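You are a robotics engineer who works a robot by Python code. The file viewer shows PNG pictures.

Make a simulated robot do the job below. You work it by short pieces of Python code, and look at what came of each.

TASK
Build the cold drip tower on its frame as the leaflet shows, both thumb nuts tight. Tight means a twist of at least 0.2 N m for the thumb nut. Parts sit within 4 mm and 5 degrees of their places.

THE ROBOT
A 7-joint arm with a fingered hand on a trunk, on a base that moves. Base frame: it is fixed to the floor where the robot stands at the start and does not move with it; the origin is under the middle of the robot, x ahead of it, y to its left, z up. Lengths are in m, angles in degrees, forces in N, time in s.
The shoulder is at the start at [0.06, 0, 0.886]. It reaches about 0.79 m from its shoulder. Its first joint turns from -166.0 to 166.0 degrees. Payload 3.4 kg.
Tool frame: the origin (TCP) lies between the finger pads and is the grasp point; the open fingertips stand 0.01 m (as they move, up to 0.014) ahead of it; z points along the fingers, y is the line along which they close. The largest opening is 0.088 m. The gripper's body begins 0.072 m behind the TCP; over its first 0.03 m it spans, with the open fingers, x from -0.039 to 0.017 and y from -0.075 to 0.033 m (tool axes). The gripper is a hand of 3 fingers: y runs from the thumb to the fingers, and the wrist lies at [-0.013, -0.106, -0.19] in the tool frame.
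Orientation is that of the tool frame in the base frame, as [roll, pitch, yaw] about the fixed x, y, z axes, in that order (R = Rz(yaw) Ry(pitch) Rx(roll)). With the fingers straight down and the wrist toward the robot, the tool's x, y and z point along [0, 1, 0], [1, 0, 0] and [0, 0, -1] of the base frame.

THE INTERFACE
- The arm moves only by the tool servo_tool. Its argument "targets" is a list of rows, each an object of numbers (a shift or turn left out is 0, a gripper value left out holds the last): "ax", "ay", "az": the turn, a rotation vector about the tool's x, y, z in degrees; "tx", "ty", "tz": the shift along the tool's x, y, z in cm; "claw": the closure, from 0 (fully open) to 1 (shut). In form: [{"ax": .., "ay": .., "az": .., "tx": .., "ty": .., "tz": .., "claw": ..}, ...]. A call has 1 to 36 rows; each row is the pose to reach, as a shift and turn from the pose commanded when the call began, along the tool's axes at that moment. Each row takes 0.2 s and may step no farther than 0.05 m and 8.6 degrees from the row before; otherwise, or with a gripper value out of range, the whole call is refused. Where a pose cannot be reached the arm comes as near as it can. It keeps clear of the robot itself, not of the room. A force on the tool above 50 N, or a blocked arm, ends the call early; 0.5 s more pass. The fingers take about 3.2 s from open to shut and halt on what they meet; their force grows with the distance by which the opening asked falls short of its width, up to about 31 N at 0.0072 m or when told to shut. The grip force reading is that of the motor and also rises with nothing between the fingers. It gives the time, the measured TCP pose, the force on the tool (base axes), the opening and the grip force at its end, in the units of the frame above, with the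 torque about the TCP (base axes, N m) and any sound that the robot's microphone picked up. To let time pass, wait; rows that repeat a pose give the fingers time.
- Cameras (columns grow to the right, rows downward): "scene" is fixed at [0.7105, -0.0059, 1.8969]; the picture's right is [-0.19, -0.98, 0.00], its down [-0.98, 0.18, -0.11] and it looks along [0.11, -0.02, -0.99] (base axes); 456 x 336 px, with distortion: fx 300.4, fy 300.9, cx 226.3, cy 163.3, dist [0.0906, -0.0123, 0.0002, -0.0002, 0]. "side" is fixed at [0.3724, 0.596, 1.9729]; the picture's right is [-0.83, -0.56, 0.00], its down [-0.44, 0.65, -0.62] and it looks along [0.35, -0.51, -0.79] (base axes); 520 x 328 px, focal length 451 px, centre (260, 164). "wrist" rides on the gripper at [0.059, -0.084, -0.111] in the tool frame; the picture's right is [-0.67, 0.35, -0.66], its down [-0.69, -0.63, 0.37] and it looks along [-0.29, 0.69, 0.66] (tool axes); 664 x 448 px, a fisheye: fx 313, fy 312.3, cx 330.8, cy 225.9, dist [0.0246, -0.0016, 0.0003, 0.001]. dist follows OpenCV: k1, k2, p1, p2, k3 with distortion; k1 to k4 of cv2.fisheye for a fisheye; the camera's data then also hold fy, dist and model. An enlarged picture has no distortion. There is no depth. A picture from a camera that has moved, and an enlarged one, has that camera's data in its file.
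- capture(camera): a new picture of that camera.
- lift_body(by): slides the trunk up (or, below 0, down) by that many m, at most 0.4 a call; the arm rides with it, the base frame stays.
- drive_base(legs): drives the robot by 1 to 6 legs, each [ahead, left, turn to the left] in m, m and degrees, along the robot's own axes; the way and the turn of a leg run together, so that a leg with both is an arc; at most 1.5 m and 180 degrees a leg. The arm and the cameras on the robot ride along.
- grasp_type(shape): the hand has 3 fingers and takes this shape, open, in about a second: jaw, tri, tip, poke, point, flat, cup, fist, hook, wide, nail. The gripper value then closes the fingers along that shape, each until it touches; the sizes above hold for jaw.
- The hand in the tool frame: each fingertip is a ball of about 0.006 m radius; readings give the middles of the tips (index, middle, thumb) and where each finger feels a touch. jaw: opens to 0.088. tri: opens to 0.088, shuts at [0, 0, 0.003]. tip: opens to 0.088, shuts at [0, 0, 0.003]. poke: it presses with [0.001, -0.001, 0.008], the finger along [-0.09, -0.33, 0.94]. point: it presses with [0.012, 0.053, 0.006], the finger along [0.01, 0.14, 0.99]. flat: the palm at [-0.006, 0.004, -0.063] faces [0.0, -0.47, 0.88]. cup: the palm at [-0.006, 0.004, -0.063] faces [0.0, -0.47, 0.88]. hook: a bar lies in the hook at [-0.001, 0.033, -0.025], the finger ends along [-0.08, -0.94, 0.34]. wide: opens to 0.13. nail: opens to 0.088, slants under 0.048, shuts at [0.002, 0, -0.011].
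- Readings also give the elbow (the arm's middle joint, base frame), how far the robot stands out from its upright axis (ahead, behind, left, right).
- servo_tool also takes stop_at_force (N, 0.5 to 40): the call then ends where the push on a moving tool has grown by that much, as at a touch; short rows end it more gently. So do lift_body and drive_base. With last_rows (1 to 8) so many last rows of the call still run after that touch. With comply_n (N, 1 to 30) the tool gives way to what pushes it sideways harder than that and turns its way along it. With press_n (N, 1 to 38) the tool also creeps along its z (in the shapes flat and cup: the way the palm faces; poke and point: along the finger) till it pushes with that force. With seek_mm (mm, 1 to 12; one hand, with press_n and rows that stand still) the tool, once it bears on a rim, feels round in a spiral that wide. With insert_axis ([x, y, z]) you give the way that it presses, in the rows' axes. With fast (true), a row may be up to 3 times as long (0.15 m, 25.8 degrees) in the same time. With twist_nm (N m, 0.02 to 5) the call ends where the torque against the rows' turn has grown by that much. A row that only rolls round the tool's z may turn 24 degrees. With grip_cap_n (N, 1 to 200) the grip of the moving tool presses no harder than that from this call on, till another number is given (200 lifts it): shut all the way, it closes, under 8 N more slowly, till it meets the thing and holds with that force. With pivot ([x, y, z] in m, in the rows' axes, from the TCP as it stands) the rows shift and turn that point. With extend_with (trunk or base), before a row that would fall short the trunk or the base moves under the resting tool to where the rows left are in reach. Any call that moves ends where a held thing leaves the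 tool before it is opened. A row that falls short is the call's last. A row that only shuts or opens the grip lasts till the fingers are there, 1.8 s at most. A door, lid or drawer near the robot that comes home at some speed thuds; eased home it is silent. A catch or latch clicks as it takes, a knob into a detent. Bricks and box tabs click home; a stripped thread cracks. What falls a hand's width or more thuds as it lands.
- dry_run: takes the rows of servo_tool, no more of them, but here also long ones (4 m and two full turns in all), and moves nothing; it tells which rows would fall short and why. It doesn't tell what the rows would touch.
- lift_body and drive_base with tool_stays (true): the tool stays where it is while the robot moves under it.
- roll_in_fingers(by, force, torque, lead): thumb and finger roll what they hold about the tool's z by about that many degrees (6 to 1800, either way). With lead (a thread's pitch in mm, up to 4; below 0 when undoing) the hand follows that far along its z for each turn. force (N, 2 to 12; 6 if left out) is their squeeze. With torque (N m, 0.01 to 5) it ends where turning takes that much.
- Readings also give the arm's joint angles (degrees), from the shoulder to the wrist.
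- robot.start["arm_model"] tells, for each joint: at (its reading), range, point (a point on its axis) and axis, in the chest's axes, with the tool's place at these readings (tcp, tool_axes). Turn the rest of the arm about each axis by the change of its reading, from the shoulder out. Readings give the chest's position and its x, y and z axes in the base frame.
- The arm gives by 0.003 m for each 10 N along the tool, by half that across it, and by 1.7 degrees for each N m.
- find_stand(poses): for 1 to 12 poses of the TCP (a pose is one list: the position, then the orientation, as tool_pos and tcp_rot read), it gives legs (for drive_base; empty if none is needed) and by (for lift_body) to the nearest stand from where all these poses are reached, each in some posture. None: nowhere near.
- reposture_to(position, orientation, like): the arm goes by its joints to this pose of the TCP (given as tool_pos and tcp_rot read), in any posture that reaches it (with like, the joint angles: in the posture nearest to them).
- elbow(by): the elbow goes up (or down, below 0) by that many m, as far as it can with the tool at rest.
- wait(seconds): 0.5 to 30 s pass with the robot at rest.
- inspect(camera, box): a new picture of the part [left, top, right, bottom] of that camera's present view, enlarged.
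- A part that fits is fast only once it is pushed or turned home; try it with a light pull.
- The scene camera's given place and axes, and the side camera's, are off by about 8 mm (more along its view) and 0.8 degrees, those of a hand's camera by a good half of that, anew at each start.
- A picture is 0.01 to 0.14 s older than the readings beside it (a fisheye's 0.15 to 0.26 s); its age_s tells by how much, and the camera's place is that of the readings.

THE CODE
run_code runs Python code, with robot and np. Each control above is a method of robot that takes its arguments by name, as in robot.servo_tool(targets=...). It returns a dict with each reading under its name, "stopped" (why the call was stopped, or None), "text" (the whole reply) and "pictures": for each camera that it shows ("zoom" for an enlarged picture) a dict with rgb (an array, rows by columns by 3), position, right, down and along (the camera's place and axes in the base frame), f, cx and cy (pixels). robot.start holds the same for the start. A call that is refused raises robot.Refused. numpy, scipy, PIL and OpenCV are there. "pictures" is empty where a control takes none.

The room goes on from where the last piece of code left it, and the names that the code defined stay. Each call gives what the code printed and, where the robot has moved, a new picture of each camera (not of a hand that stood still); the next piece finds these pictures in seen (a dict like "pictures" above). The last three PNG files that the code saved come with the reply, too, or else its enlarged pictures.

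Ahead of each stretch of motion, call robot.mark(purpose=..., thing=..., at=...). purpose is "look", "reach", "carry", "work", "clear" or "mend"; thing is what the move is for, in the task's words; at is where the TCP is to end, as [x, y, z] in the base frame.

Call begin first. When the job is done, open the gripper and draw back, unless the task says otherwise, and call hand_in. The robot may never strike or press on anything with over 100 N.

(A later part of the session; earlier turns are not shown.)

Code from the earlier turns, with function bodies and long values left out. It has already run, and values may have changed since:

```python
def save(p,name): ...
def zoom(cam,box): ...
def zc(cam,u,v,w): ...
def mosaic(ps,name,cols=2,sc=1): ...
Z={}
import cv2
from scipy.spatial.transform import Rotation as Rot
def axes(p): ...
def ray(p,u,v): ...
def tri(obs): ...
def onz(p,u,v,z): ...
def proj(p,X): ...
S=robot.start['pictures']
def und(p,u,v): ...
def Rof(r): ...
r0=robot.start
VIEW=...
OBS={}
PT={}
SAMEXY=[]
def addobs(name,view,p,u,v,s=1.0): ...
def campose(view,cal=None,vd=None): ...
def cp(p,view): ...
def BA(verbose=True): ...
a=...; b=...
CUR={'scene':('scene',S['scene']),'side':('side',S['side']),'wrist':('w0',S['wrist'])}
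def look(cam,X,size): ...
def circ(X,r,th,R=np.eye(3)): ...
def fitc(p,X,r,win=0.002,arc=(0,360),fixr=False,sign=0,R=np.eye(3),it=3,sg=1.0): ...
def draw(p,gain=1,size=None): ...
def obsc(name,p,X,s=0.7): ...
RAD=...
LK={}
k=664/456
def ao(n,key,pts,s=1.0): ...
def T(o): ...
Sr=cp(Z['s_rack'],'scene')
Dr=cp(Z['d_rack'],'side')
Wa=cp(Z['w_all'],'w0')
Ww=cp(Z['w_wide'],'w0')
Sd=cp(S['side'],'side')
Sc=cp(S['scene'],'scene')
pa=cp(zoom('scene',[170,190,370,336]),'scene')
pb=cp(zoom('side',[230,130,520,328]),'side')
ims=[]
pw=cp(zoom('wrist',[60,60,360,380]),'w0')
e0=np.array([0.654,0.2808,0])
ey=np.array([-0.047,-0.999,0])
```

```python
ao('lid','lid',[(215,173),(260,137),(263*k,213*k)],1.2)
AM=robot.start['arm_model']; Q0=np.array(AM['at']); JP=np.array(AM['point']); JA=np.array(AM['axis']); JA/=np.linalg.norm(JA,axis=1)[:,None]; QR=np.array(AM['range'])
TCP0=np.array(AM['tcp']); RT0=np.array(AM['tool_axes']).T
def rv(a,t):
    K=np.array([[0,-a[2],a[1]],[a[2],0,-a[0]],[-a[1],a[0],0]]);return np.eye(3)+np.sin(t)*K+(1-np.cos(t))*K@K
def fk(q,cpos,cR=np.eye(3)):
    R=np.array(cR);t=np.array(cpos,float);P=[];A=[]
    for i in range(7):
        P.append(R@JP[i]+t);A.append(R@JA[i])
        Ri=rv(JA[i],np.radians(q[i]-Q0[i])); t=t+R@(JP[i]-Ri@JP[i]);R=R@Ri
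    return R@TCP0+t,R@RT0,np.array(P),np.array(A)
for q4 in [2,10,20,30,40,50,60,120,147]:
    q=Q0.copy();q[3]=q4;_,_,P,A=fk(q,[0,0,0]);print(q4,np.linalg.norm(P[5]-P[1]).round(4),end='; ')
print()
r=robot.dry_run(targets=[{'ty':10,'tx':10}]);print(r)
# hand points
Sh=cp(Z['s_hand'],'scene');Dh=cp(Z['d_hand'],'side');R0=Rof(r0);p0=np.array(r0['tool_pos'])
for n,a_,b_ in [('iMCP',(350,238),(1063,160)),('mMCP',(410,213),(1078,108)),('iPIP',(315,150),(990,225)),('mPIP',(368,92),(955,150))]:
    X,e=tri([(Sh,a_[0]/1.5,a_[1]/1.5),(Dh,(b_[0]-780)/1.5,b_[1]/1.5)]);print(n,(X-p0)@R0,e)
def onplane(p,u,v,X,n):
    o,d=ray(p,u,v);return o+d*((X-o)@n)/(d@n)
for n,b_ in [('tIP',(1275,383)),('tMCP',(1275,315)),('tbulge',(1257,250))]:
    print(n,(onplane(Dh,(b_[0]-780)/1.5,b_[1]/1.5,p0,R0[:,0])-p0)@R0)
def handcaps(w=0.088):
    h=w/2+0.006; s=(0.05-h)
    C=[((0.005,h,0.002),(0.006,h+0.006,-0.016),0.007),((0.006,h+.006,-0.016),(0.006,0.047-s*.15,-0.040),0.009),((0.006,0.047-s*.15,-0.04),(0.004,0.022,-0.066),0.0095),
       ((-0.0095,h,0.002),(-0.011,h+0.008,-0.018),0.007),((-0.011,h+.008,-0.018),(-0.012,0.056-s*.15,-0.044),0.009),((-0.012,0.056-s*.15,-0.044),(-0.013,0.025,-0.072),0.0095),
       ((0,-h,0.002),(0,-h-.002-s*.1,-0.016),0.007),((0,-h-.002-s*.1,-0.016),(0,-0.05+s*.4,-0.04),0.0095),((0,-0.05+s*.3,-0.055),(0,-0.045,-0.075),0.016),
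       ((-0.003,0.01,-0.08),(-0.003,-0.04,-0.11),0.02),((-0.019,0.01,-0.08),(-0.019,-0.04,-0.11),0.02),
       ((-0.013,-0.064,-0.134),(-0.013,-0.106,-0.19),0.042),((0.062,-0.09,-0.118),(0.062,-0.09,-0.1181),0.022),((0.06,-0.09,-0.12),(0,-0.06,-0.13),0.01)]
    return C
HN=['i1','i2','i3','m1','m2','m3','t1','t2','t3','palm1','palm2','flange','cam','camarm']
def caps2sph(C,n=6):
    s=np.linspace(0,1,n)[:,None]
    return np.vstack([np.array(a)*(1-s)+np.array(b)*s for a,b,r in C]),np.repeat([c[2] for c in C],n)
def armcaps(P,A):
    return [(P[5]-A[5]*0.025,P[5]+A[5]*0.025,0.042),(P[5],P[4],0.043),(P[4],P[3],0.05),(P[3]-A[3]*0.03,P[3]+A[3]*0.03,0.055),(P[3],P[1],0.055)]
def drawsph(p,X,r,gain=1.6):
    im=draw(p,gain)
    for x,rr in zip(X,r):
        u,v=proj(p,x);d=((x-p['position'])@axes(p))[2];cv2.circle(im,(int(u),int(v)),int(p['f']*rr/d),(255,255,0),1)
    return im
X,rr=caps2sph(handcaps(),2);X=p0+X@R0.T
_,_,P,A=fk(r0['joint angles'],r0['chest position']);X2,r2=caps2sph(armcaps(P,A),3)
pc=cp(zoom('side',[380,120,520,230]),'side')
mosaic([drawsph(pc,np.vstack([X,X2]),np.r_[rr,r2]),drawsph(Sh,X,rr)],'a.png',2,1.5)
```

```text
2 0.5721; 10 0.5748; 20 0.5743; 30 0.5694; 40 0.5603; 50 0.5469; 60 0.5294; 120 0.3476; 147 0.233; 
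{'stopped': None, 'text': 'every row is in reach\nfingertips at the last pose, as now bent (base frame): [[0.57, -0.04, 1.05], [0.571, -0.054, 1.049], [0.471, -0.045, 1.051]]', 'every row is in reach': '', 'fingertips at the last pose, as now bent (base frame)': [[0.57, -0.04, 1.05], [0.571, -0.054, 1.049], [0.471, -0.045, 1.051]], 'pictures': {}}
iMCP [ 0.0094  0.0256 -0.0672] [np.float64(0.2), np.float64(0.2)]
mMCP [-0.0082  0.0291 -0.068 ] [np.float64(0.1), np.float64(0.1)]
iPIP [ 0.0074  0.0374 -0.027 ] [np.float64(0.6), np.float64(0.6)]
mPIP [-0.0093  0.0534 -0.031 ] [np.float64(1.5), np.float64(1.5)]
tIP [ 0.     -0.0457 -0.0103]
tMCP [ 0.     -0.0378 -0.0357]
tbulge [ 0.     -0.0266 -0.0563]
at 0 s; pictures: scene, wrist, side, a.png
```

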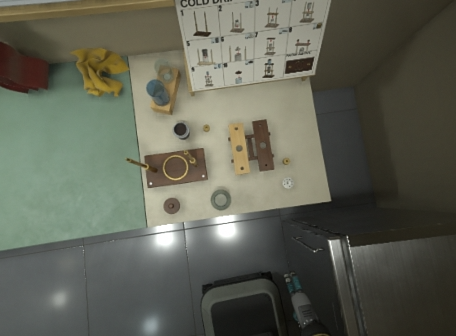

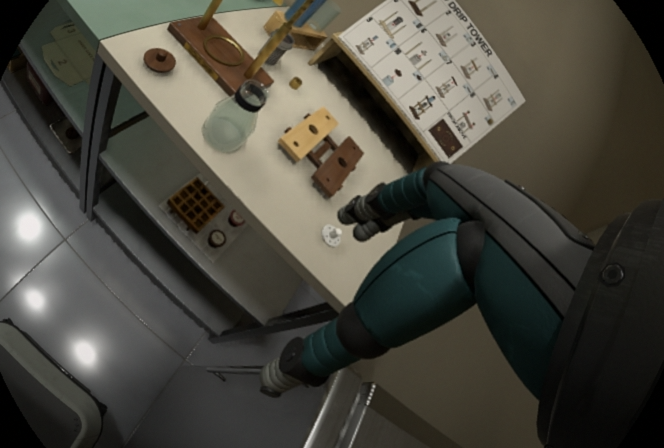

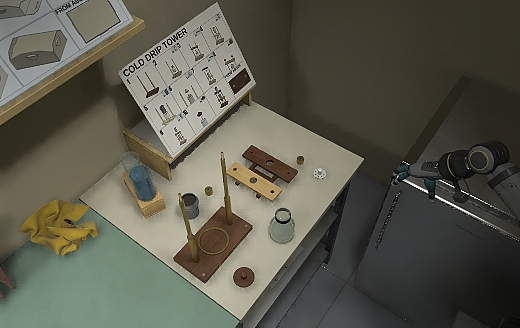

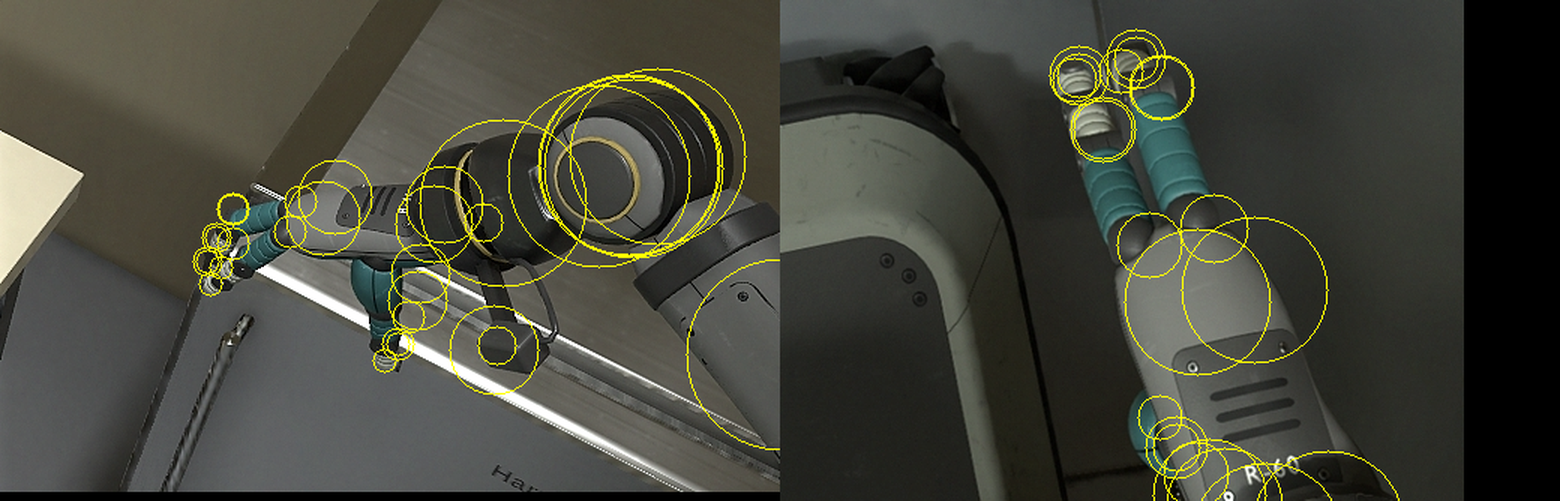

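```python
def handcaps(w=0.088):
    h=w/2+0.006; s=(0.05-h)
    iD=(0.006,max(h-0.003+s*.3,0),-0.011);iP=(0.0074,0.0374-s*.1,-0.028);mD=(-0.0095,h+0.004+s*.15,-0.012);mP=(-0.0093,0.0534-s*.4,-0.031)
    tI=(0,-h+0.004-s*.25,-0.011);tM=(0,-0.038+s*.35,-0.036)
    return [((0.005,h,0.002),iD,0.007),(iD,iP,0.008),(iP,(0.0094,0.0256,-0.067),0.008),
       ((-0.0095,h,0.002),mD,0.007),(mD,mP,0.008),(mP,(-0.0082,0.029,-0.068),0.008),
       ((0,-h,0.002),tI,0.0075),(tI,tM,0.009),((0,-0.03+s*.2,-0.05),(0,-0.02,-0.075),0.015),
       ((0.002,0.012,-0.078),(-0.003,-0.04,-0.11),0.018),((-0.010,0.012,-0.078),(-0.019,-0.04,-0.11),0.018),
       ((-0.013,-0.055,-0.122),(-0.013,-0.106,-0.19),0.034),((0.062,-0.09,-0.118),(0.062,-0.09,-0.1181),0.022),((0.06,-0.09,-0.12),(0,-0.06,-0.13),0.012)]
def armcaps(P,A):
    return [(P[5]-A[5]*0.02,P[5]+A[5]*0.02,0.042),(P[5],P[4],0.045),(P[4],P[3],0.05),(P[3]-A[3]*0.03,P[3]+A[3]*0.03,0.055),(P[3],P[1],0.055)]
AN=['wrist','fore1','fore2','elbow','upper']
ZT=0.78
CYL={'postL':(PT['tipL'][:2],.0056,ZT,1.131),'postR':(PT['tipR'][:2],.0056,ZT,1.131),'postL2':(PT['tipL'][:2],.009,ZT,.936),'postR2':(PT['tipR'][:2],.009,ZT,.936),
 'blue':(PT['blue'][:2],.03,ZT,.9445),'tube':(PT['tube'][:2],.029,ZT,.9235),'bask':(PT['bask'][:2],.03,ZT,.852),'car':(PT['car'][:2],.038,ZT,.893),'lid':(PT['lid'][:2],.031,ZT,.806)}
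LA=np.array([1.0836,0.0393,0.8987]);lu=np.array([-0.047,-0.999,0]);lv=np.array([0.148,-0.007,0.266]);lv/=np.linalg.norm(lv);ln=np.cross(lu,lv)
def sdbox(X,o,Rm,lo,hi):
    Y=(X-o)@Rm; d=np.maximum(lo-Y,Y-hi); return np.linalg.norm(np.maximum(d,0),axis=1)+np.minimum(d.max(1),0)
def sdist(X,skip=()):
    D={}
    for n,(c,r,z0,z1) in CYL.items():
        if n in skip: continue
        d=np.c_[np.linalg.norm(X[:,:2]-c,axis=1)-r,np.maximum(z0-X[:,2],X[:,2]-z1)]; D[n]=np.linalg.norm(np.maximum(d,0),axis=1)+np.minimum(d.max(1),0)
    for n,bx in BOX.items():
        if n not in skip: D[n]=sdbox(X,*bx)
    return D
RTab=Rot.from_euler('z',-2.7,degrees=True).as_matrix()
BOX={'leaf':(LA,np.c_[lu,lv,ln],np.array([0,0,-.01]),np.array([.44,.31,.01])),'stand':(LA,RTab,np.array([0,-.44,-.12]),np.array([.2,0,0])),
 'wshelf':(np.array([1.07,0.0,1.38]),RTab,np.array([0,0,-.04]),np.array([.3,1,.3])),'table':(np.array([.654,.28,ZT]),RTab,np.array([0,-.68,-.04]),np.array([.65,1,0])),
 'fridge':(np.array([.5,-.335,.88]),RTab,np.array([-.7,-.6,-.88]),np.array([0,0,0]))}
def clear(p,R,w=0.088,q=None,cpos=None,cR=np.eye(3),skip=(),extra=None,top=3):
    X,r=caps2sph(handcaps(w),5);X=p+X@R.T;N=list(np.repeat(HN,5))
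    if q is not None:
        _,_,P,A=fk(q,cpos,cR);X2,r2=caps2sph(armcaps(P,A),12);X=np.vstack([X,X2]);r=np.r_[r,r2];N+=list(np.repeat(AN,12))
    if extra is not None: X=np.vstack([X,p+extra[0]@R.T]);r=np.r_[r,extra[1]];N+=['held']*len(extra[1])
    out=[]
    for n,d in sdist(X,skip).items():
        i=np.argmin(d-r);out.append((round(float((d-r)[i])*1000,1),n,str(N[i])))
    return sorted(out)[:top]
RD=np.array([[0,1,0],[1,0,0],[0,0,-1.]]).T
def ori(psi,theta=0,alpha=0):
    # psi heading of closing line; theta>0: hand leans to tool +x side; alpha>0: hand leans back to the thumb side
    return Rot.from_euler('z',psi,degrees=True).as_matrix()@Rot.from_euler('y',-alpha,degrees=True).as_matrix()@Rot.from_euler('x',-theta,degrees=True).as_matrix()@RD
WR=np.array([-0.0127,-0.1058,-0.19])
print(ori(0,20,0)@WR,ori(0,0,20)@WR)
def ik(p,R,q,cpos,cR=np.eye(3),n=40):
    q=np.array(q,float)
    for i in range(n):
        t,Rt,P,A=fk(q,cpos,cR);e=np.r_[p-t,Rot.from_matrix(R@Rt.T).as_rotvec()*0.3]
        if np.linalg.norm(e)<2e-5: break
        J=np.vstack([np.cross(A,t-P).T,A.T*0.3]);dq=J.T@np.linalg.solve(J@J.T+1e-4*np.eye(6),e)
        dq*=min(1,0.2/np.abs(dq).max());q=np.clip(q+np.degrees(dq),QR[:,0],QR[:,1])
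    return q,np.linalg.norm(e)
res=[]
for al in [0,5,10,15,20]:
  best=[]
  for psi in range(-90,91,5):
    for th in range(-50,51,5):
        R=ori(psi,th,al);p=PT['tube']-[0,0,0.008+0.035*np.tan(np.radians(al))+0.006*abs(np.sin(np.radians(th)))];w=p+R@WR
        g=np.array([0.847,0.142]);sy=g[1]+(g[1]-w[1])*(0.847-0.475)/(w[0]-0.847);sx=0.475+0.047*(sy-0.14)
        d=np.hypot(w[0]-sx,w[1]-sy)
        if d<0.562 and sy>-0.03:
            c=clear(p,R,0.076,skip=('tube',));best.append((c[0][0],psi,th,round(d,3),round(sy,3),w.round(3),c[0]))
  best.sort(key=lambda x:-x[0]);print(al);[print('  ',b_) for b_ in best[:4]]
```

```text
[-0.1058  0.053   0.1829] [-0.1644 -0.0127  0.1424]
0
   (5.7, -55, -30, np.float64(0.554), np.float64(0.153), array([1.029, 0.136, 1.071]), (5.7, 'blue', 't3'))
   (5.6, -50, -30, np.float64(0.553), np.float64(0.18), array([1.027, 0.123, 1.071]), (5.6, 'blue', 't2'))
   (5.6, -45, -30, np.float64(0.557), np.float64(0.207), array([1.027, 0.11 , 1.071]), (5.6, 'blue', 't2'))
   (5.2, -60, -30, np.float64(0.558), np.float64(0.128), array([1.032, 0.149, 1.071]), (5.2, 'blue', 't3'))
5
   (5.4, -45, -20, np.float64(0.562), np.float64(0.143), array([1.037, 0.141, 1.075]), (5.4, 'blue', 't2'))
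   (4.9, -40, -20, np.float64(0.56), np.float64(0.167), array([1.035, 0.129, 1.075]), (4.9, 'blue', 't2'))
   (4.3, -40, -25, np.float64(0.553), np.float64(0.193), array([1.026, 0.117, 1.067]), (4.3, 'blue', 't2'))
   (4.1, 35, 30, np.float64(0.56), np.float64(0.206), array([1.03, 0.11, 1.07]), (4.1, 'blue', 't3'))
10
   (3.5, 10, 15, np.float64(0.561), np.float64(0.179), array([1.035, 0.123, 1.073]), (3.5, 'blue', 't3'))
   (3.3, -20, -10, np.float64(0.561), np.float64(0.197), array([1.033, 0.114, 1.072]), (3.3, 'blue', 't2'))
   (3.3, 20, 20, np.float64(0.559), np.float64(0.199), array([1.03 , 0.114, 1.069]), (3.3, 'blue', 't3'))
   (3.3, 30, 25, np.float64(0.559), np.float64(0.224), array([1.025, 0.103, 1.063]), (3.3, 'blue', 't3'))
15
   (4.5, -15, -15, np.float64(0.562), np.float64(0.257), array([1.017, 0.09 , 1.051]), (4.5, 'blue', 't2'))
   (4.0, 5, 5, np.float64(0.56), np.float64(0.227), array([1.025, 0.101, 1.062]), (4.0, 'blue', 't3'))
   (3.5, -20, -20, np.float64(0.559), np.float64(0.262), array([1.012, 0.089, 1.045]), (3.5, 'blue', 't2'))
   (3.1, 10, 10, np.float64(0.557), np.float64(0.221), array([1.024, 0.104, 1.061]), (3.1, 'blue', 't3'))
20
   (3.9, -20, -25, np.float64(0.561), np.float64(0.3), array([0.998, 0.078, 1.021]), (3.9, 'blue', 't3'))
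   (2.9, 15, 10, np.float64(0.56), np.float64(0.264), array([1.013, 0.088, 1.043]), (2.9, 'blue', 't3'))
   (2.8, -25, -30, np.float64(0.556), np.float64(0.302), array([0.992, 0.079, 1.012]), (2.8, 'blue', 't3'))
   (2.3, -10, -10, np.float64(0.551), np.float64(0.253), array([1.008, 0.094, 1.039]), (2.3, 'blue', 't3'))
at 0 s; pictures: none, as the robot has not moved
```

```python
ST={'r':robot.start,'nv':0}
def show(r):
    print('stop',r.get('stopped'),'| t',r['t'],'pos',r['tool_pos'],'rot',r['tcp_rot'],'F',r['wrist_force'],'M',r['ft_torque'],'w',r['width'],'g',r['grip_force'],'q',r['joint angles'],'chz',r['chest position'][2])
    known={'stopped','text','t','tool_pos','tcp_rot','wrist_force','ft_torque','width','grip_force','shape','fingertips','joint angles','elbow','trunk travel left (down, up)','robot x, y, heading','stands out','chest position','chest axes','pictures'}
    ex={k:v for k,v in r.items() if k not in known}
    if ex: print('   ',ex)
robot.mark(purpose='reach',thing='carafe',at=[0.700,0.0,0.879])
r=robot.drive_base(legs=[[0.326,0.168,-2.7]]);ST['r']=r;print(r['text']);print(r['pictures'].keys())
```

```text
t: 2.5
tool_pos: [0.7485, -0.0013, 1.051]
tcp_rot: [179.8, 0.0, 87.3]
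wrist_force: [0.9, 0.2, 0.3]
ft_torque: [0.01, -0.05, -0.02]
width: 0.0875
grip_force: 0.0
shape: jaw
fingertips: [[0.0049, 0.049, 0.0014], [-0.0096, 0.05, 0.0024], [-0.0005, -0.0506, 0.0014]]
joint angles: [7.8, -7.7, -20.8, 86.1, 15.5, 68.7, -30.8]
elbow: [0.3861, 0.1484, 1.1486]
trunk travel left (down, up): [-0.359, 0.231]
robot x, y, heading: [0.3355, 0.1636, -2.7]
stands out: [0.484, 0.248, 0.241, 0.247]
chest position: [0.3347, 0.1641, 0.8855]
chest axes: [[0.9989, -0.0472, 0.0008], [0.0472, 0.9989, -0.0002], [-0.0008, 0.0002, 1.0]]
dict_keys([])
at 2 s; pictures: scene, wrist, side
```

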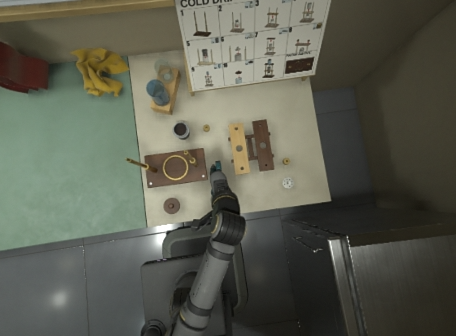

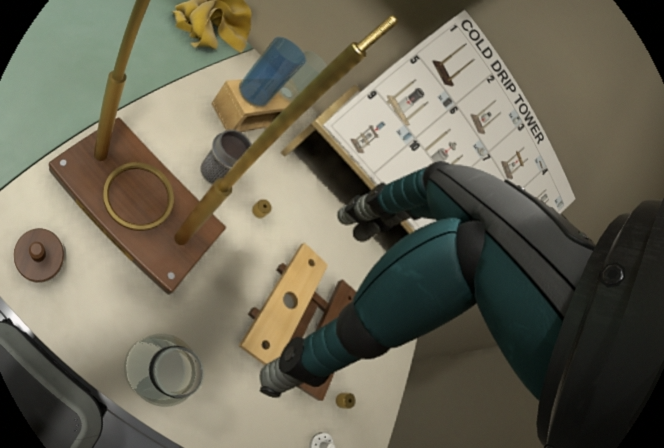

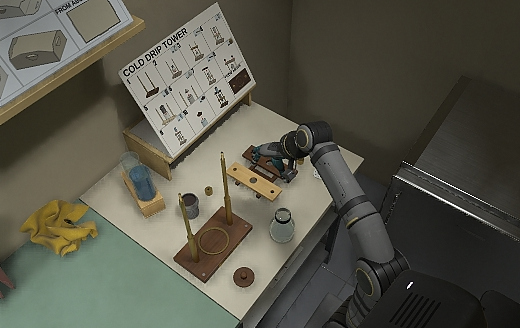

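```python
def newview():
    ST['nv']+=1;v='w%d'%ST['nv'];p=robot.capture(camera='wrist')['pictures']['wrist']
    VIEW[v]=('wrist',np.array(p['position']),axes(p));CUR['wrist']=(v,p);return v
RAD.update({'ring':0.045,'blue':0.0296,'filt':0.012,'lid':0.0062,'bask':0.026})
def crop(p,X,gain=1.3,h=100,out=160):
    u,v=np.round(proj(p,X)).astype(int); im=np.pad(draw(p,gain),((h,h),(h,h),(0,0))); u=np.clip(u,0,p['rgb'].shape[1]-1);v=np.clip(v,0,p['rgb'].shape[0]-1)
    return cv2.resize(im[v:v+2*h,u:u+2*h],(out,out),interpolation=cv2.INTER_AREA)
def survey(names,cam='wrist',win=0.002,add=True,qmin=0.6):
    ims=[]
    for n in names:
        q_=cp(CUR[cam][1],CUR[cam][0]);u,v=proj(q_,PT[n]);H,W_=q_['rgb'].shape[:2]
        if not(8<u<W_-8 and 8<v<H-8): print(n,'out');continue
        d=np.linalg.norm(PT[n]-q_['position'])
        p=look(cam,PT[n],max(RAD[n]*3,d*0.25 if cam=='wrist' else .1))
        try: X,r,q=fitc(p,PT[n],RAD[n],min(win,RAD[n]*.8),sg=1.5,sign=-1 if n in('ring','filt','dotL','dotR') else 0)
        except Exception as e: print(n,'fail');continue
        good=q>qmin and abs(r-RAD[n])<0.0006
        print(n,((X-PT[n])*1000).round(1)[:2],round(r*1000,2),q,'' if good else 'REJ',end=' | ')
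        if good and add: obsc(n,p,X,1.0)
        ims.append(crop(p,X,h=int(max(RAD[n]*1.3,0.012)*p['f']/((X-p['position'])@axes(p))[2])))
    print();return ims
newview()
ims=survey(['dotL','dotR','lb_far','lb_mid','lb_near','nutA','nutB','ring','blue','filt','lid','bask'],win=0.003)
for cam in ['scene','side','wrist']:
    p=LK['ring',cam];X,r,q=fitc(p,PT['ring'],0.045,0.0015,sign=-1);obsc('ring',p,X,0.7)
mosaic(ims,'a.png',6)
p1=look('wrist',PT['tipR']-[0,0,.013],.05);p1['ov']=[PT['tipR'],PT['shR']]
p2=look('wrist',PT['car']-[0,0,.03],.11);p2['ov']=[circ(PT['car'],.021,np.arange(0,6.28,.2)),circ([*PT['car'][:2],ZT],.037,np.arange(0,6.28,.2))]
mosaic([draw(p1,1.4),draw(p2,1.2)],'b.png',2)
```

```text
dotL [-1.8 -1.3] 4.1 1.0  | dotR [-2.5 -2.3] 4.09 1.0  | lb_far [-2.  -3.7] 6.29 1.0  | lb_mid [-2.5 -3.3] 12.65 0.97  | lb_near [ 0.8 -0.5] 5.08 0.27 REJ | nutA [-1.6 -4.6] 2.0 0.5 REJ | nutB [0.8 0.6] 3.31 0.48 REJ | ring [-1.9 -1.6] 45.5 1.0  | blue [ 2.6 -2. ] 28.71 0.63 REJ | filt [ 1.8 -2.8] 11.67 1.0  | lid [-0.6 -0.6] 6.38 0.49 REJ | bask [ 0.8 -2. ] 26.03 0.68  |
at 2 s; pictures: a.png, b.png
```

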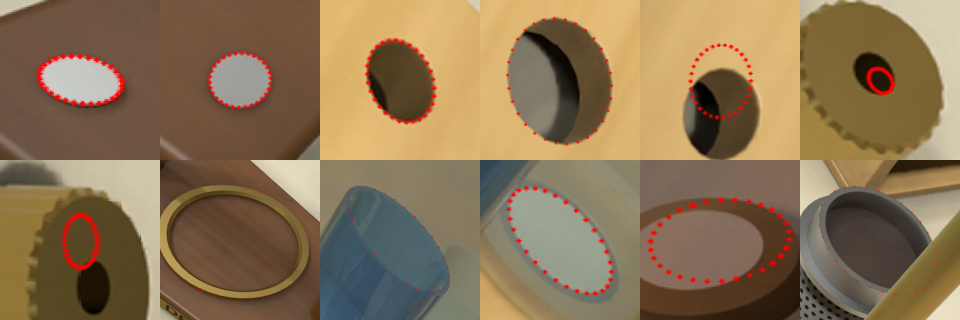

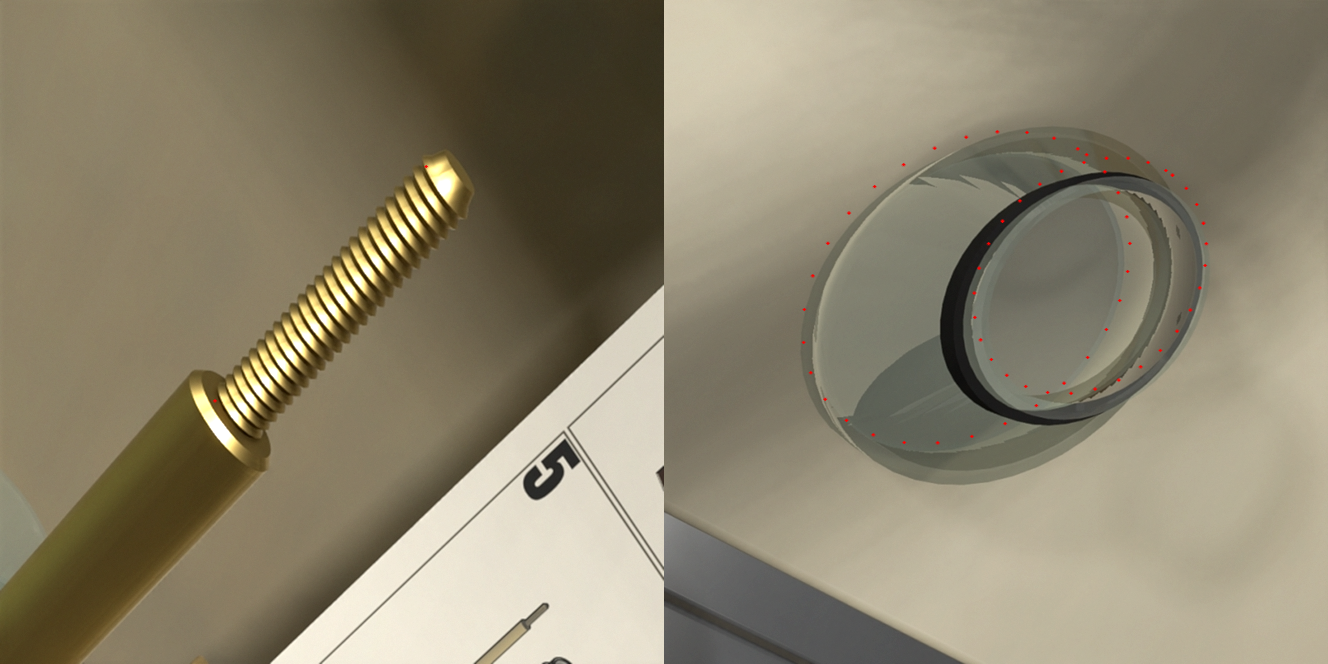

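```python
addobs('tipR','w1',p1,459,172,3);addobs('shR','w1',p1,235,416,3)
addobs('car','w1',p2,1091-664,300,4)
OBS.pop(('bask','w1'),None);OBS.pop(('filt','w1'),None)
BA(['car','tipR'])
ims=survey(['lb_near','nutA','nutB','blue','filt','lid','bask'],win=0.002)
BA()
p2=cp(p2,'w1');p2['ov']=[circ(PT['car'],.021,np.arange(0,6.28,.2)),circ([*PT['car'][:2],ZT],.037,np.arange(0,6.28,.2))]
p3=cp(LK['car','wrist'],'w0');p3['ov']=[circ(PT['car']-[0,0,dz],rr,np.arange(0,6.28,.2)) for dz,rr in [(0,.021),(.008,.023),(.020,.023),(.112,.037)]]
mosaic(ims,'a.png',7);mosaic([draw(p2,1.2),draw(p3,1.4)],'b.png',2)
```

```text
rms 0.48 bad []
scene [ 6.4  6.9 -2.4] [0.2  0.6  0.11]
side [ 4.6  0.2 13.8] [ 0.32 -0.1   0.53]
wrist [1.  1.5 2.3] [ 0.09 -0.3   0.15]
tipR [0.8389 0.0644 1.1317] [1.3 0.9 1. ]
car [ 0.6972 -0.0011  0.8961] [1.2 0.8 1.2]
lb_near [-0.1  0.2] 6.2 1.0  | nutA [ 0.2 -0.1] 3.3 1.0  | nutB [-0.2  0.3] 3.29 1.0  | blue [-0.1 -0.2] 29.37 0.92  | filt [1.  0.1] 11.45 1.0  | lid [0.1 1.1] 6.01 1.0  | bask [1.9 0.4] 25.58 0.74  | 
rms 0.52 bad [(('lid', 'w0'), [-1.1, -3.1])]
scene [ 6.4  7.4 -1.9] [0.21 0.59 0.06]
side [ 5.5  0.9 14.3] [ 0.34 -0.13  0.5 ]
wrist [1.  1.6 2.3] [ 0.11 -0.31  0.1 ]
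dotL [0.8028 0.2362 0.8041] [1.3 1.  1.2]
dotR [0.7936 0.0458 0.804 ] [1.2 0.9 1.2]
tipL [0.8457 0.2132 1.1316] [1.3 1.  1. ]
tipR [0.8385 0.0645 1.1316] [1.2 0.9 1. ]
lb_far [ 0.9434 -0.1056  0.8069] [1.4 1.  1.2]
lb_mid [ 0.8689 -0.102   0.8069] [1.3 0.9 1.2]
lb_near [ 0.7945 -0.0983  0.8068] [1.2 0.9 1.2]
db_far [ 0.939  -0.1949  0.8069] [1.4 1.  1.2]
db_mid [ 0.8646 -0.1913  0.8069] [1.3 0.9 1.2]
db_near [ 0.7901 -0.1876  0.8068] [1.2 0.9 1.2]
nutA [0.9681 0.0023 0.8033] [1.4 1.  1.2]
nutB [ 0.7907 -0.2646  0.8032] [1.2 1.  1.2]
disc [ 0.7121 -0.2559  0.8075] [1.2 1.  1.4]
lid [0.7097 0.1774 0.8118] [1.2 0.9 1.2]
car [ 0.697  -0.0011  0.8963] [1.1 0.8 1.1]
bask [0.9659 0.0923 0.8582] [1.5 1.1 1.3]
blue [1.0909 0.1394 0.9475] [1.5 1.2 1.2]
tube [1.168  0.1073 0.9275] [1.7 1.3 1.5]
i0 [ 0.4687 -0.1403  1.0499] [0.4 0.4 0.4]
m0 [ 0.4697 -0.1549  1.0487] [0.5 0.4 0.4]
t0 [ 0.3692 -0.1458  1.0494] [0.5 0.5 0.5]
sc1 [ 0.4192 -0.14    1.148 ] [0.9 1.  1.4]
sc2 [ 0.4187 -0.1647  1.1459] [0.9 1.  1.4]
sc3 [ 0.3914 -0.1403  1.1601] [0.9 1.  1.4]
stL [0.8458 0.2132 0.9389] [1.3 1.  1.7]
stR [0.8385 0.0645 0.9389] [1.2 0.9 1.7]
ring [0.8428 0.1388 0.8082] [1.3 1.  1.2]
shL [0.8458 0.2132 1.106 ] [1.3 1.  1. ]
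shR [0.8385 0.0645 1.106 ] [1.2 0.9 1. ]
filt [1.168  0.1073 0.8434] [1.7 1.3 1.4]
at 2 s; pictures: a.png, b.png
```

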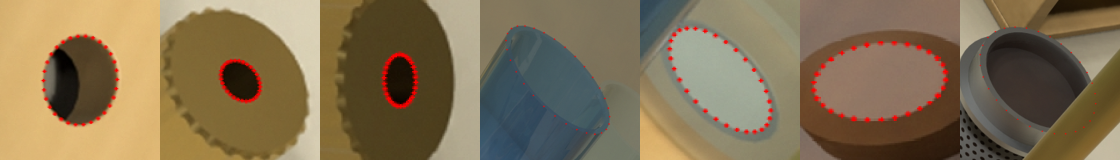

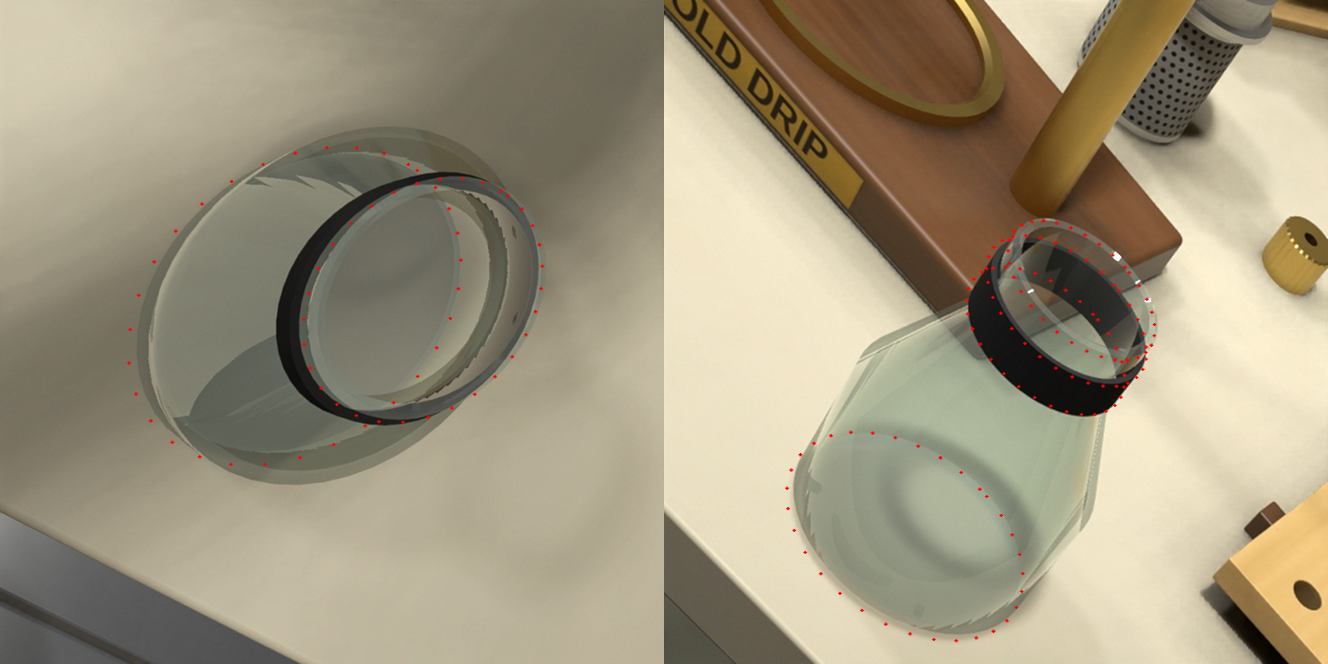

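```python
from scipy.spatial.transform import Slerp
OBS.pop(('lid','w0'),None)
ZT=0.784
def updobs():
    for n,k_ in [('postL','tipL'),('postR','tipR'),('postL2','stL'),('postR2','stR'),('blue','blue'),('tube','tube'),('bask','bask'),('car','car'),('lid','lid')]:
        if n in CYL: CYL[n]=(PT[k_][:2],CYL[n][1],ZT,PT[k_][2])
updobs()
CMD={'p':np.array(ST['r']['tool_pos']),'R':Rof(ST['r']),'w':0.088}
def cur(): return np.array(ST['r']['tool_pos']),Rof(ST['r'])
def chest(): return np.array(ST['r']['chest position']),np.array(ST['r']['chest axes']).T
def sync(r):
    ST['r']=r;CMD['p'],CMD['R']=cur();show(r);return r
def plan(wps,v=0.035,om=7.5,blend=0.04,acc=0.009,start=None):
    # wps: (p,R,w[,vmax]) ; None keeps the last
    s0=start or (CMD['p'],CMD['R'],CMD['w'])
    Ps=[np.array(s0[0])];Rs=[s0[1]];Ws=[s0[2]];Vs=[]
    for wp in wps:
        Ps.append(Ps[-1] if wp[0] is None else np.array(wp[0],float));Rs.append(Rs[-1] if wp[1] is None else wp[1]);Ws.append(Ws[-1] if wp[2] is None else wp[2]);Vs.append(wp[3] if len(wp)>3 else v)
    n=len(wps);sl=Slerp(np.arange(n+1),Rot.from_matrix(Rs));Ps=np.array(Ps)
    L=[max(np.linalg.norm(Ps[i+1]-Ps[i]),Rot.from_matrix(Rs[i].T@Rs[i+1]).magnitude()*0.1,1e-6) for i in range(n)]
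    u=np.linspace(0,n,300*n+1);P=np.array([np.interp(u,np.arange(n+1),Ps[:,k]) for k in range(3)]).T
    for i in range(1,n):
        b=min(blend,L[i-1]*.45,L[i]*.45);ua,ub=i-b/L[i-1],i+b/L[i]
        A_=Ps[i]+(Ps[i-1]-Ps[i])*b/L[i-1];B_=Ps[i]+(Ps[i+1]-Ps[i])*b/L[i];m=(u>ua)&(u<ub);t=np.interp(u[m],[ua,i,ub],[0,.5,1])[:,None]
        P[m]=(1-t)**2*A_+2*t*(1-t)*Ps[i]+t**2*B_
    RR=sl(u);dp=np.linalg.norm(np.diff(P,axis=0),axis=1);da=np.degrees((RR[:-1].inv()*RR[1:]).magnitude())
    ds=np.maximum(np.maximum(dp,da*0.035/om),1e-9);vm=np.array(Vs)[np.minimum(u.astype(int),n-1)].astype(float);vm=np.minimum(vm,0.038);vm[0]=vm[-1]=0
    for i in range(1,len(u)): vm[i]=min(vm[i],np.sqrt(vm[i-1]**2+2*acc*ds[i-1]))
    for i in range(len(u)-2,-1,-1): vm[i]=min(vm[i],np.sqrt(vm[i+1]**2+2*acc*.7*ds[i]))
    tt=np.r_[0,np.cumsum(2*ds/(vm[1:]+vm[:-1]))];N=max(int(np.ceil(tt[-1])),1);uu=np.interp(np.arange(1,N+1)*tt[-1]/N,tt,u)
    return [(np.array([np.interp(x,u,P[:,k]) for k in range(3)]),sl(min(x,n)).as_matrix(),float(np.interp(x,np.arange(n+1),Ws))) for x in uu]
def rows(path,claw=True):
    out=[]
    for p,R,w in path:
        t=CMD['R'].T@(p-CMD['p'])*100;a=Rot.from_matrix(CMD['R'].T@R).as_rotvec(degrees=True)
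        d=dict(zip(['tx','ty','tz','ax','ay','az'],[float(x) for x in np.r_[t,a]]))
        if claw and any(abs(x[2]-CMD['w'])>1e-6 for x in path): d['claw']=float(np.clip(1-w/0.088,0,1))
        out.append(d)
    return out
def check(path,skip=(),extra=None,w=None,q=None,ch=None,dry=True,every=0):
    q=ST['r']['joint angles'] if q is None else q;cpos,cR=ch or chest();worst={};emax=0
    for i,(p,R,ww) in enumerate(path):
        q,e=ik(p,R,q,cpos,cR);emax=max(emax,e)
        if every and i%every==0: print('   ',i,p.round(3),q.round(0))
        for c,n,part in clear(p,R,w or ww,q,cpos,cR,skip,extra,top=20):
            if c<worst.get(n,(1e9,))[0]: worst[n]=(c,n,part,i)
    print('rows',len(path),'ikerr',round(emax,4),'qend',q.round(0),sorted(worst.values())[:5])
    if dry and len(path)<=36: print('dry:',robot.dry_run(targets=rows(path))['text'].split('\nfingertips')[0])
    return q
def run(path,**kw):
    for i in range(0,len(path),36):
        seg=path[i:i+36];r=robot.servo_tool(targets=rows(seg),**kw);ST['r']=r;p,R=cur();show(r)
        tp,tR,tw=seg[-1];CMD['w']=tw
        dp=p-tp;da=Rot.from_matrix(R@tR.T).as_rotvec(degrees=True);print('    err mm',(dp*1000).round(1),'deg',da.round(2))
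        if r['stopped'] or 'press_n' in kw or 'comply_n' in kw or np.linalg.norm(dp)>0.004: CMD['p'],CMD['R']=p,R
        else: CMD['p'],CMD['R']=tp+0.5*dp,Rot.from_rotvec(0.5*da,degrees=True).as_matrix()@tR
        if r['stopped']: break
    return r
RT=ori(-2.78)
gp=PT['car']+[0,0,-0.0105]-RT@[-0.0014,0,0]
path=plan([(gp+[0,0,.07],RT,.07),(gp,RT,.064,.02)])
check(path)
r=run(path);print(r['fingertips'])
```

```text
rows 11 ikerr 0.0 qend [  8. -20. -25. 127.  17.  41. -44.] [(-8.5, 'car', 't2', 10), (63.0, 'postR', 'i2', 0), (96.3, 'table', 't1', 10), (96.6, 'postR2', 'i1', 3), (154.6, 'lid', 'i1', 10)]
dry: every row is in reach
stop None | t 5.2 pos [0.6956, 0.0002, 0.887] rot [179.8, 0.0, 87.3] F [0.4, 0.0, -0.1] M [-0.04, -0.02, 0.01] w 0.0665 g 0.0 q [7.8, -20.0, -25.3, 126.6, 17.2, 41.4, -44.0] chz 0.8855
    {"joints allow a turn about the tool's z of": [180.0, -140.0]}
    err mm [-1.5 -0.1  1.2] deg [-0.01 -0.2   0.08]
[[0.0047, 0.0379, 0.0034], [-0.0092, 0.0389, 0.0028], [0.0002, -0.0394, 0.003]]
at 5 s; pictures: scene, wrist, side
```

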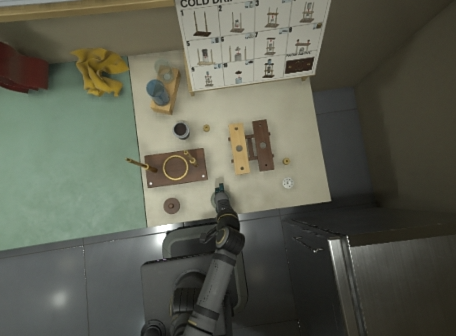

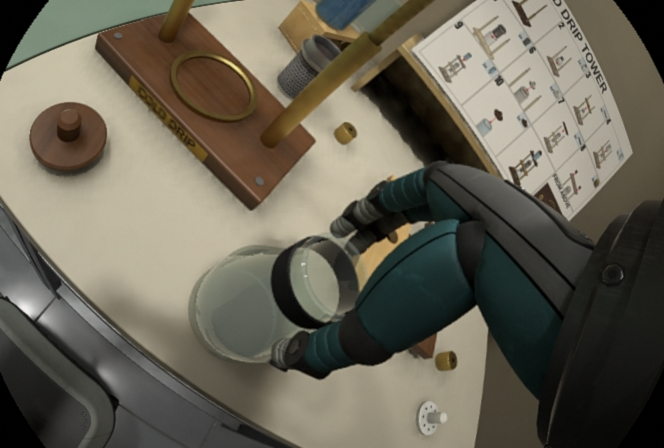

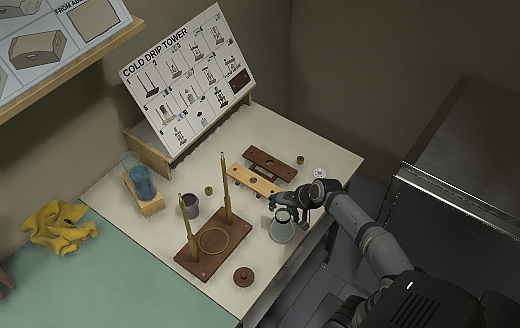

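```python
c_=robot.capture(camera='wrist');print(c_.keys(),c_['text'])
WP=r['pictures'].get('wrist');print(WP and WP['position'],c_['pictures']['wrist']['position'],seen['wrist']['position'])
CAMp=Rof(r0).T@(VIEW['w0'][1]-np.array(r0['tool_pos']));CAMR=Rof(r0).T@VIEW['w0'][2];print(CAMp)
def toolpose(view=None):
    _,o,A=VIEW[view or CUR['wrist'][0]];R=A@CAMR.T;return o-R@CAMp,R
v=newview();print(toolpose()[0],Rot.from_matrix(toolpose()[1]).as_euler('xyz',degrees=True))
RAD['bask']=0.0256;RAD['filt']=0.0115;RAD['blue']=0.0294
ims=survey(['dotL','dotR','nutA','nutB','ring','lid'],win=0.002)
p2=look('wrist',PT['car']-[0,0,.02],.085)
X,rr,q=fitc(p2,PT['car']-[0,0,.02],.0225,.002,arc=(60,190),sign=1,fixr=True);print(X,rr,q,PT['car'])
p2['ov']+=[circ(PT['car']-[0,0,dz],rr,np.arange(0,6.28,.2)) for dz,rr in [(0,.021),(.006,.0225)]]
mosaic(ims,'a.png',7);mosaic([draw(p2,1.5)],'b.png',1)
```

```text
dict_keys(['stopped', 'text', 'taken', 'pictures']) taken
None [0.6154 0.0632 0.9972] [0.6154 0.0632 0.9972]
[ 0.06   -0.0835 -0.1109]
[ 0.6962 -0.0008  0.8866] [179.8147   0.0153  87.2079]
dotL [-0.1 -1. ] 3.98 1.0  | dotR [-0.   0.5] 3.99 1.0  | nutA [-2.3  1. ] 3.25 1.0  | nutB [-0.7 -0.7] 1.91 0.38 REJ | ring [-0.8 -0.3] 44.19 0.7 REJ | lid [1.4 0.6] 6.23 0.59 REJ | 
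[0.6975 0.     0.8763] 0.0225 0.64 [ 0.697  -0.0011  0.8963]
at 5 s; pictures: a.png, b.png
```

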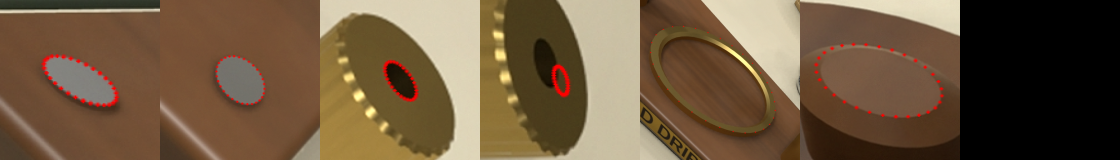

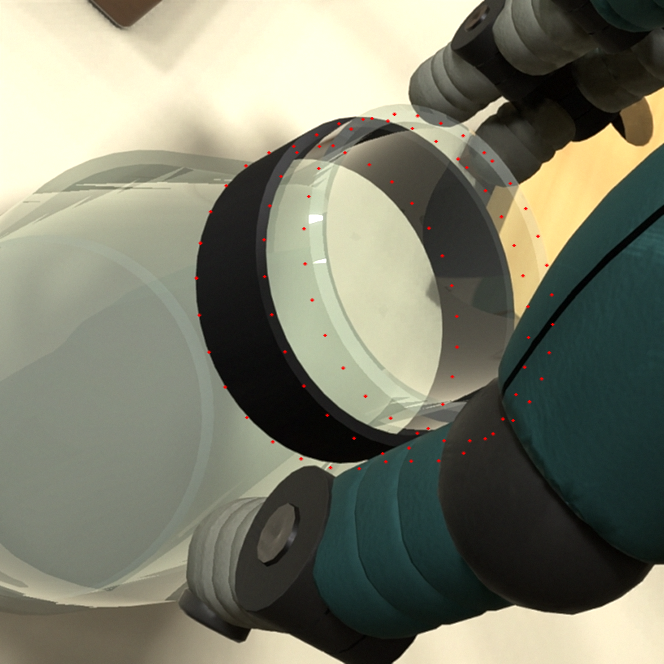

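```python
def grip(cap,p=None,R=None,n=2,**kw):
    p=CMD['p'] if p is None else np.array(p);R=CMD['R'] if R is None else R
    r=run([(p,R,0.0)]*n,grip_cap_n=cap,**kw);print('    tips',r['fingertips']);return r
r=grip(12,[0.6978,0.0012,0.8878],RT,n=1)
print(r['text'])
```

```text
stop None | t 6.9 pos [0.6982, 0.0009, 0.8878] rot [-179.6, 0.0, 87.3] F [0.2, -1.4, 0.3] M [0.0, 0.02, 0.02] w 0.0387 g 1.3 q [7.8, -19.6, -24.8, 125.9, 16.9, 42.0, -43.1] chz 0.8855
    {'touch': [[0.0038, 0.0183, 0.004], None, None], "joints allow a turn about the tool's z of": [180.0, -150.0]}
    err mm [ 0.4 -0.3  0. ] deg [0.02 0.4  0.08]
    tips [[0.0048, 0.024, 0.0035], [-0.0089, 0.027, 0.0038], [0.0005, -0.0289, 0.003]]
t: 6.9
tool_pos: [0.6982, 0.0009, 0.8878]
tcp_rot: [-179.6, 0.0, 87.3]
wrist_force: [0.2, -1.4, 0.3]
ft_torque: [0.0, 0.02, 0.02]
width: 0.0387
grip_force: 1.3
shape: jaw
fingertips: [[0.0048, 0.024, 0.0035], [-0.0089, 0.027, 0.0038], [0.0005, -0.0289, 0.003]]
touch: [[0.0038, 0.0183, 0.004], -, -]
joint angles: [7.8, -19.6, -24.8, 125.9, 16.9, 42.0, -43.1]
elbow: [0.3355, 0.1579, 1.1436]
joints allow a turn about the tool's z of: [180.0, -150.0]
trunk travel left (down, up): [-0.359, 0.231]
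robot x, y, heading: [0.3354, 0.1635, -2.7]
stands out: [0.425, 0.249, 0.242, 0.247]
chest position: [0.3347, 0.1641, 0.8855]
chest axes: [[0.9989, -0.0471, 0.0007], [0.0471, 0.9989, -0.0003], [-0.0007, 0.0004, 1.0]]
at 7 s; pictures: scene, wrist, side
```

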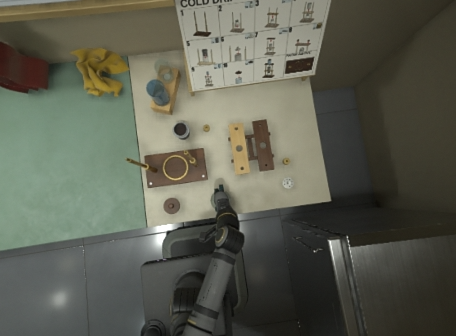

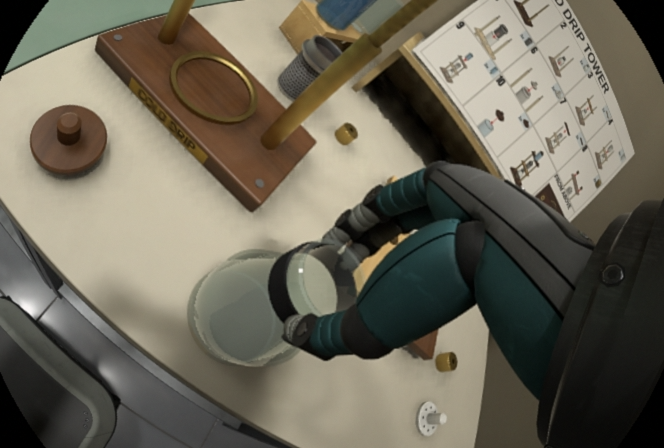

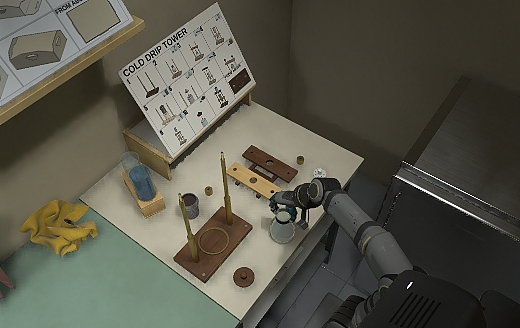

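```python
def rd(s=0.5):
    r=robot.wait(seconds=s);ST['r']=r;show(r);print('    tips',r['fingertips']);return r
r=rd()
newview();print(toolpose()[0])
p2=look('wrist',PT['car']-[0,0,.03],.11)
p2['ov']=[circ(PT['car']-[0,0,dz],rr,np.arange(0,6.28,.2)) for dz,rr in [(0,.021),(.02,.0225),(.111,.037)]]
mosaic([draw(p2,1.5),draw(look('side',PT['car'],.2),1.5)],'b.png',2)
```

```text
stop None | t 7.4 pos [0.698, 0.0009, 0.8875] rot [-179.6, 0.0, 87.3] F [-0.3, 0.3, 0.2] M [-0.01, -0.05, 0.0] w 0.0366 g 7.1 q [7.8, -19.6, -24.8, 125.9, 16.9, 41.9, -43.1] chz 0.8855
    {'mean force': [-0.17, 0.32, 0.15], 'touch': [[0.004, 0.0188, 0.0027], [-0.0077, 0.0192, 0.0029], [-0.0007, -0.0212, 0.0023]]}
    tips [[0.0053, 0.0228, 0.0027], [-0.0087, 0.0234, 0.0035], [0.0003, -0.0262, 0.0014]]
[0.6977 0.0013 0.8882]
at 7 s; pictures: scene, wrist, side, b.png
```

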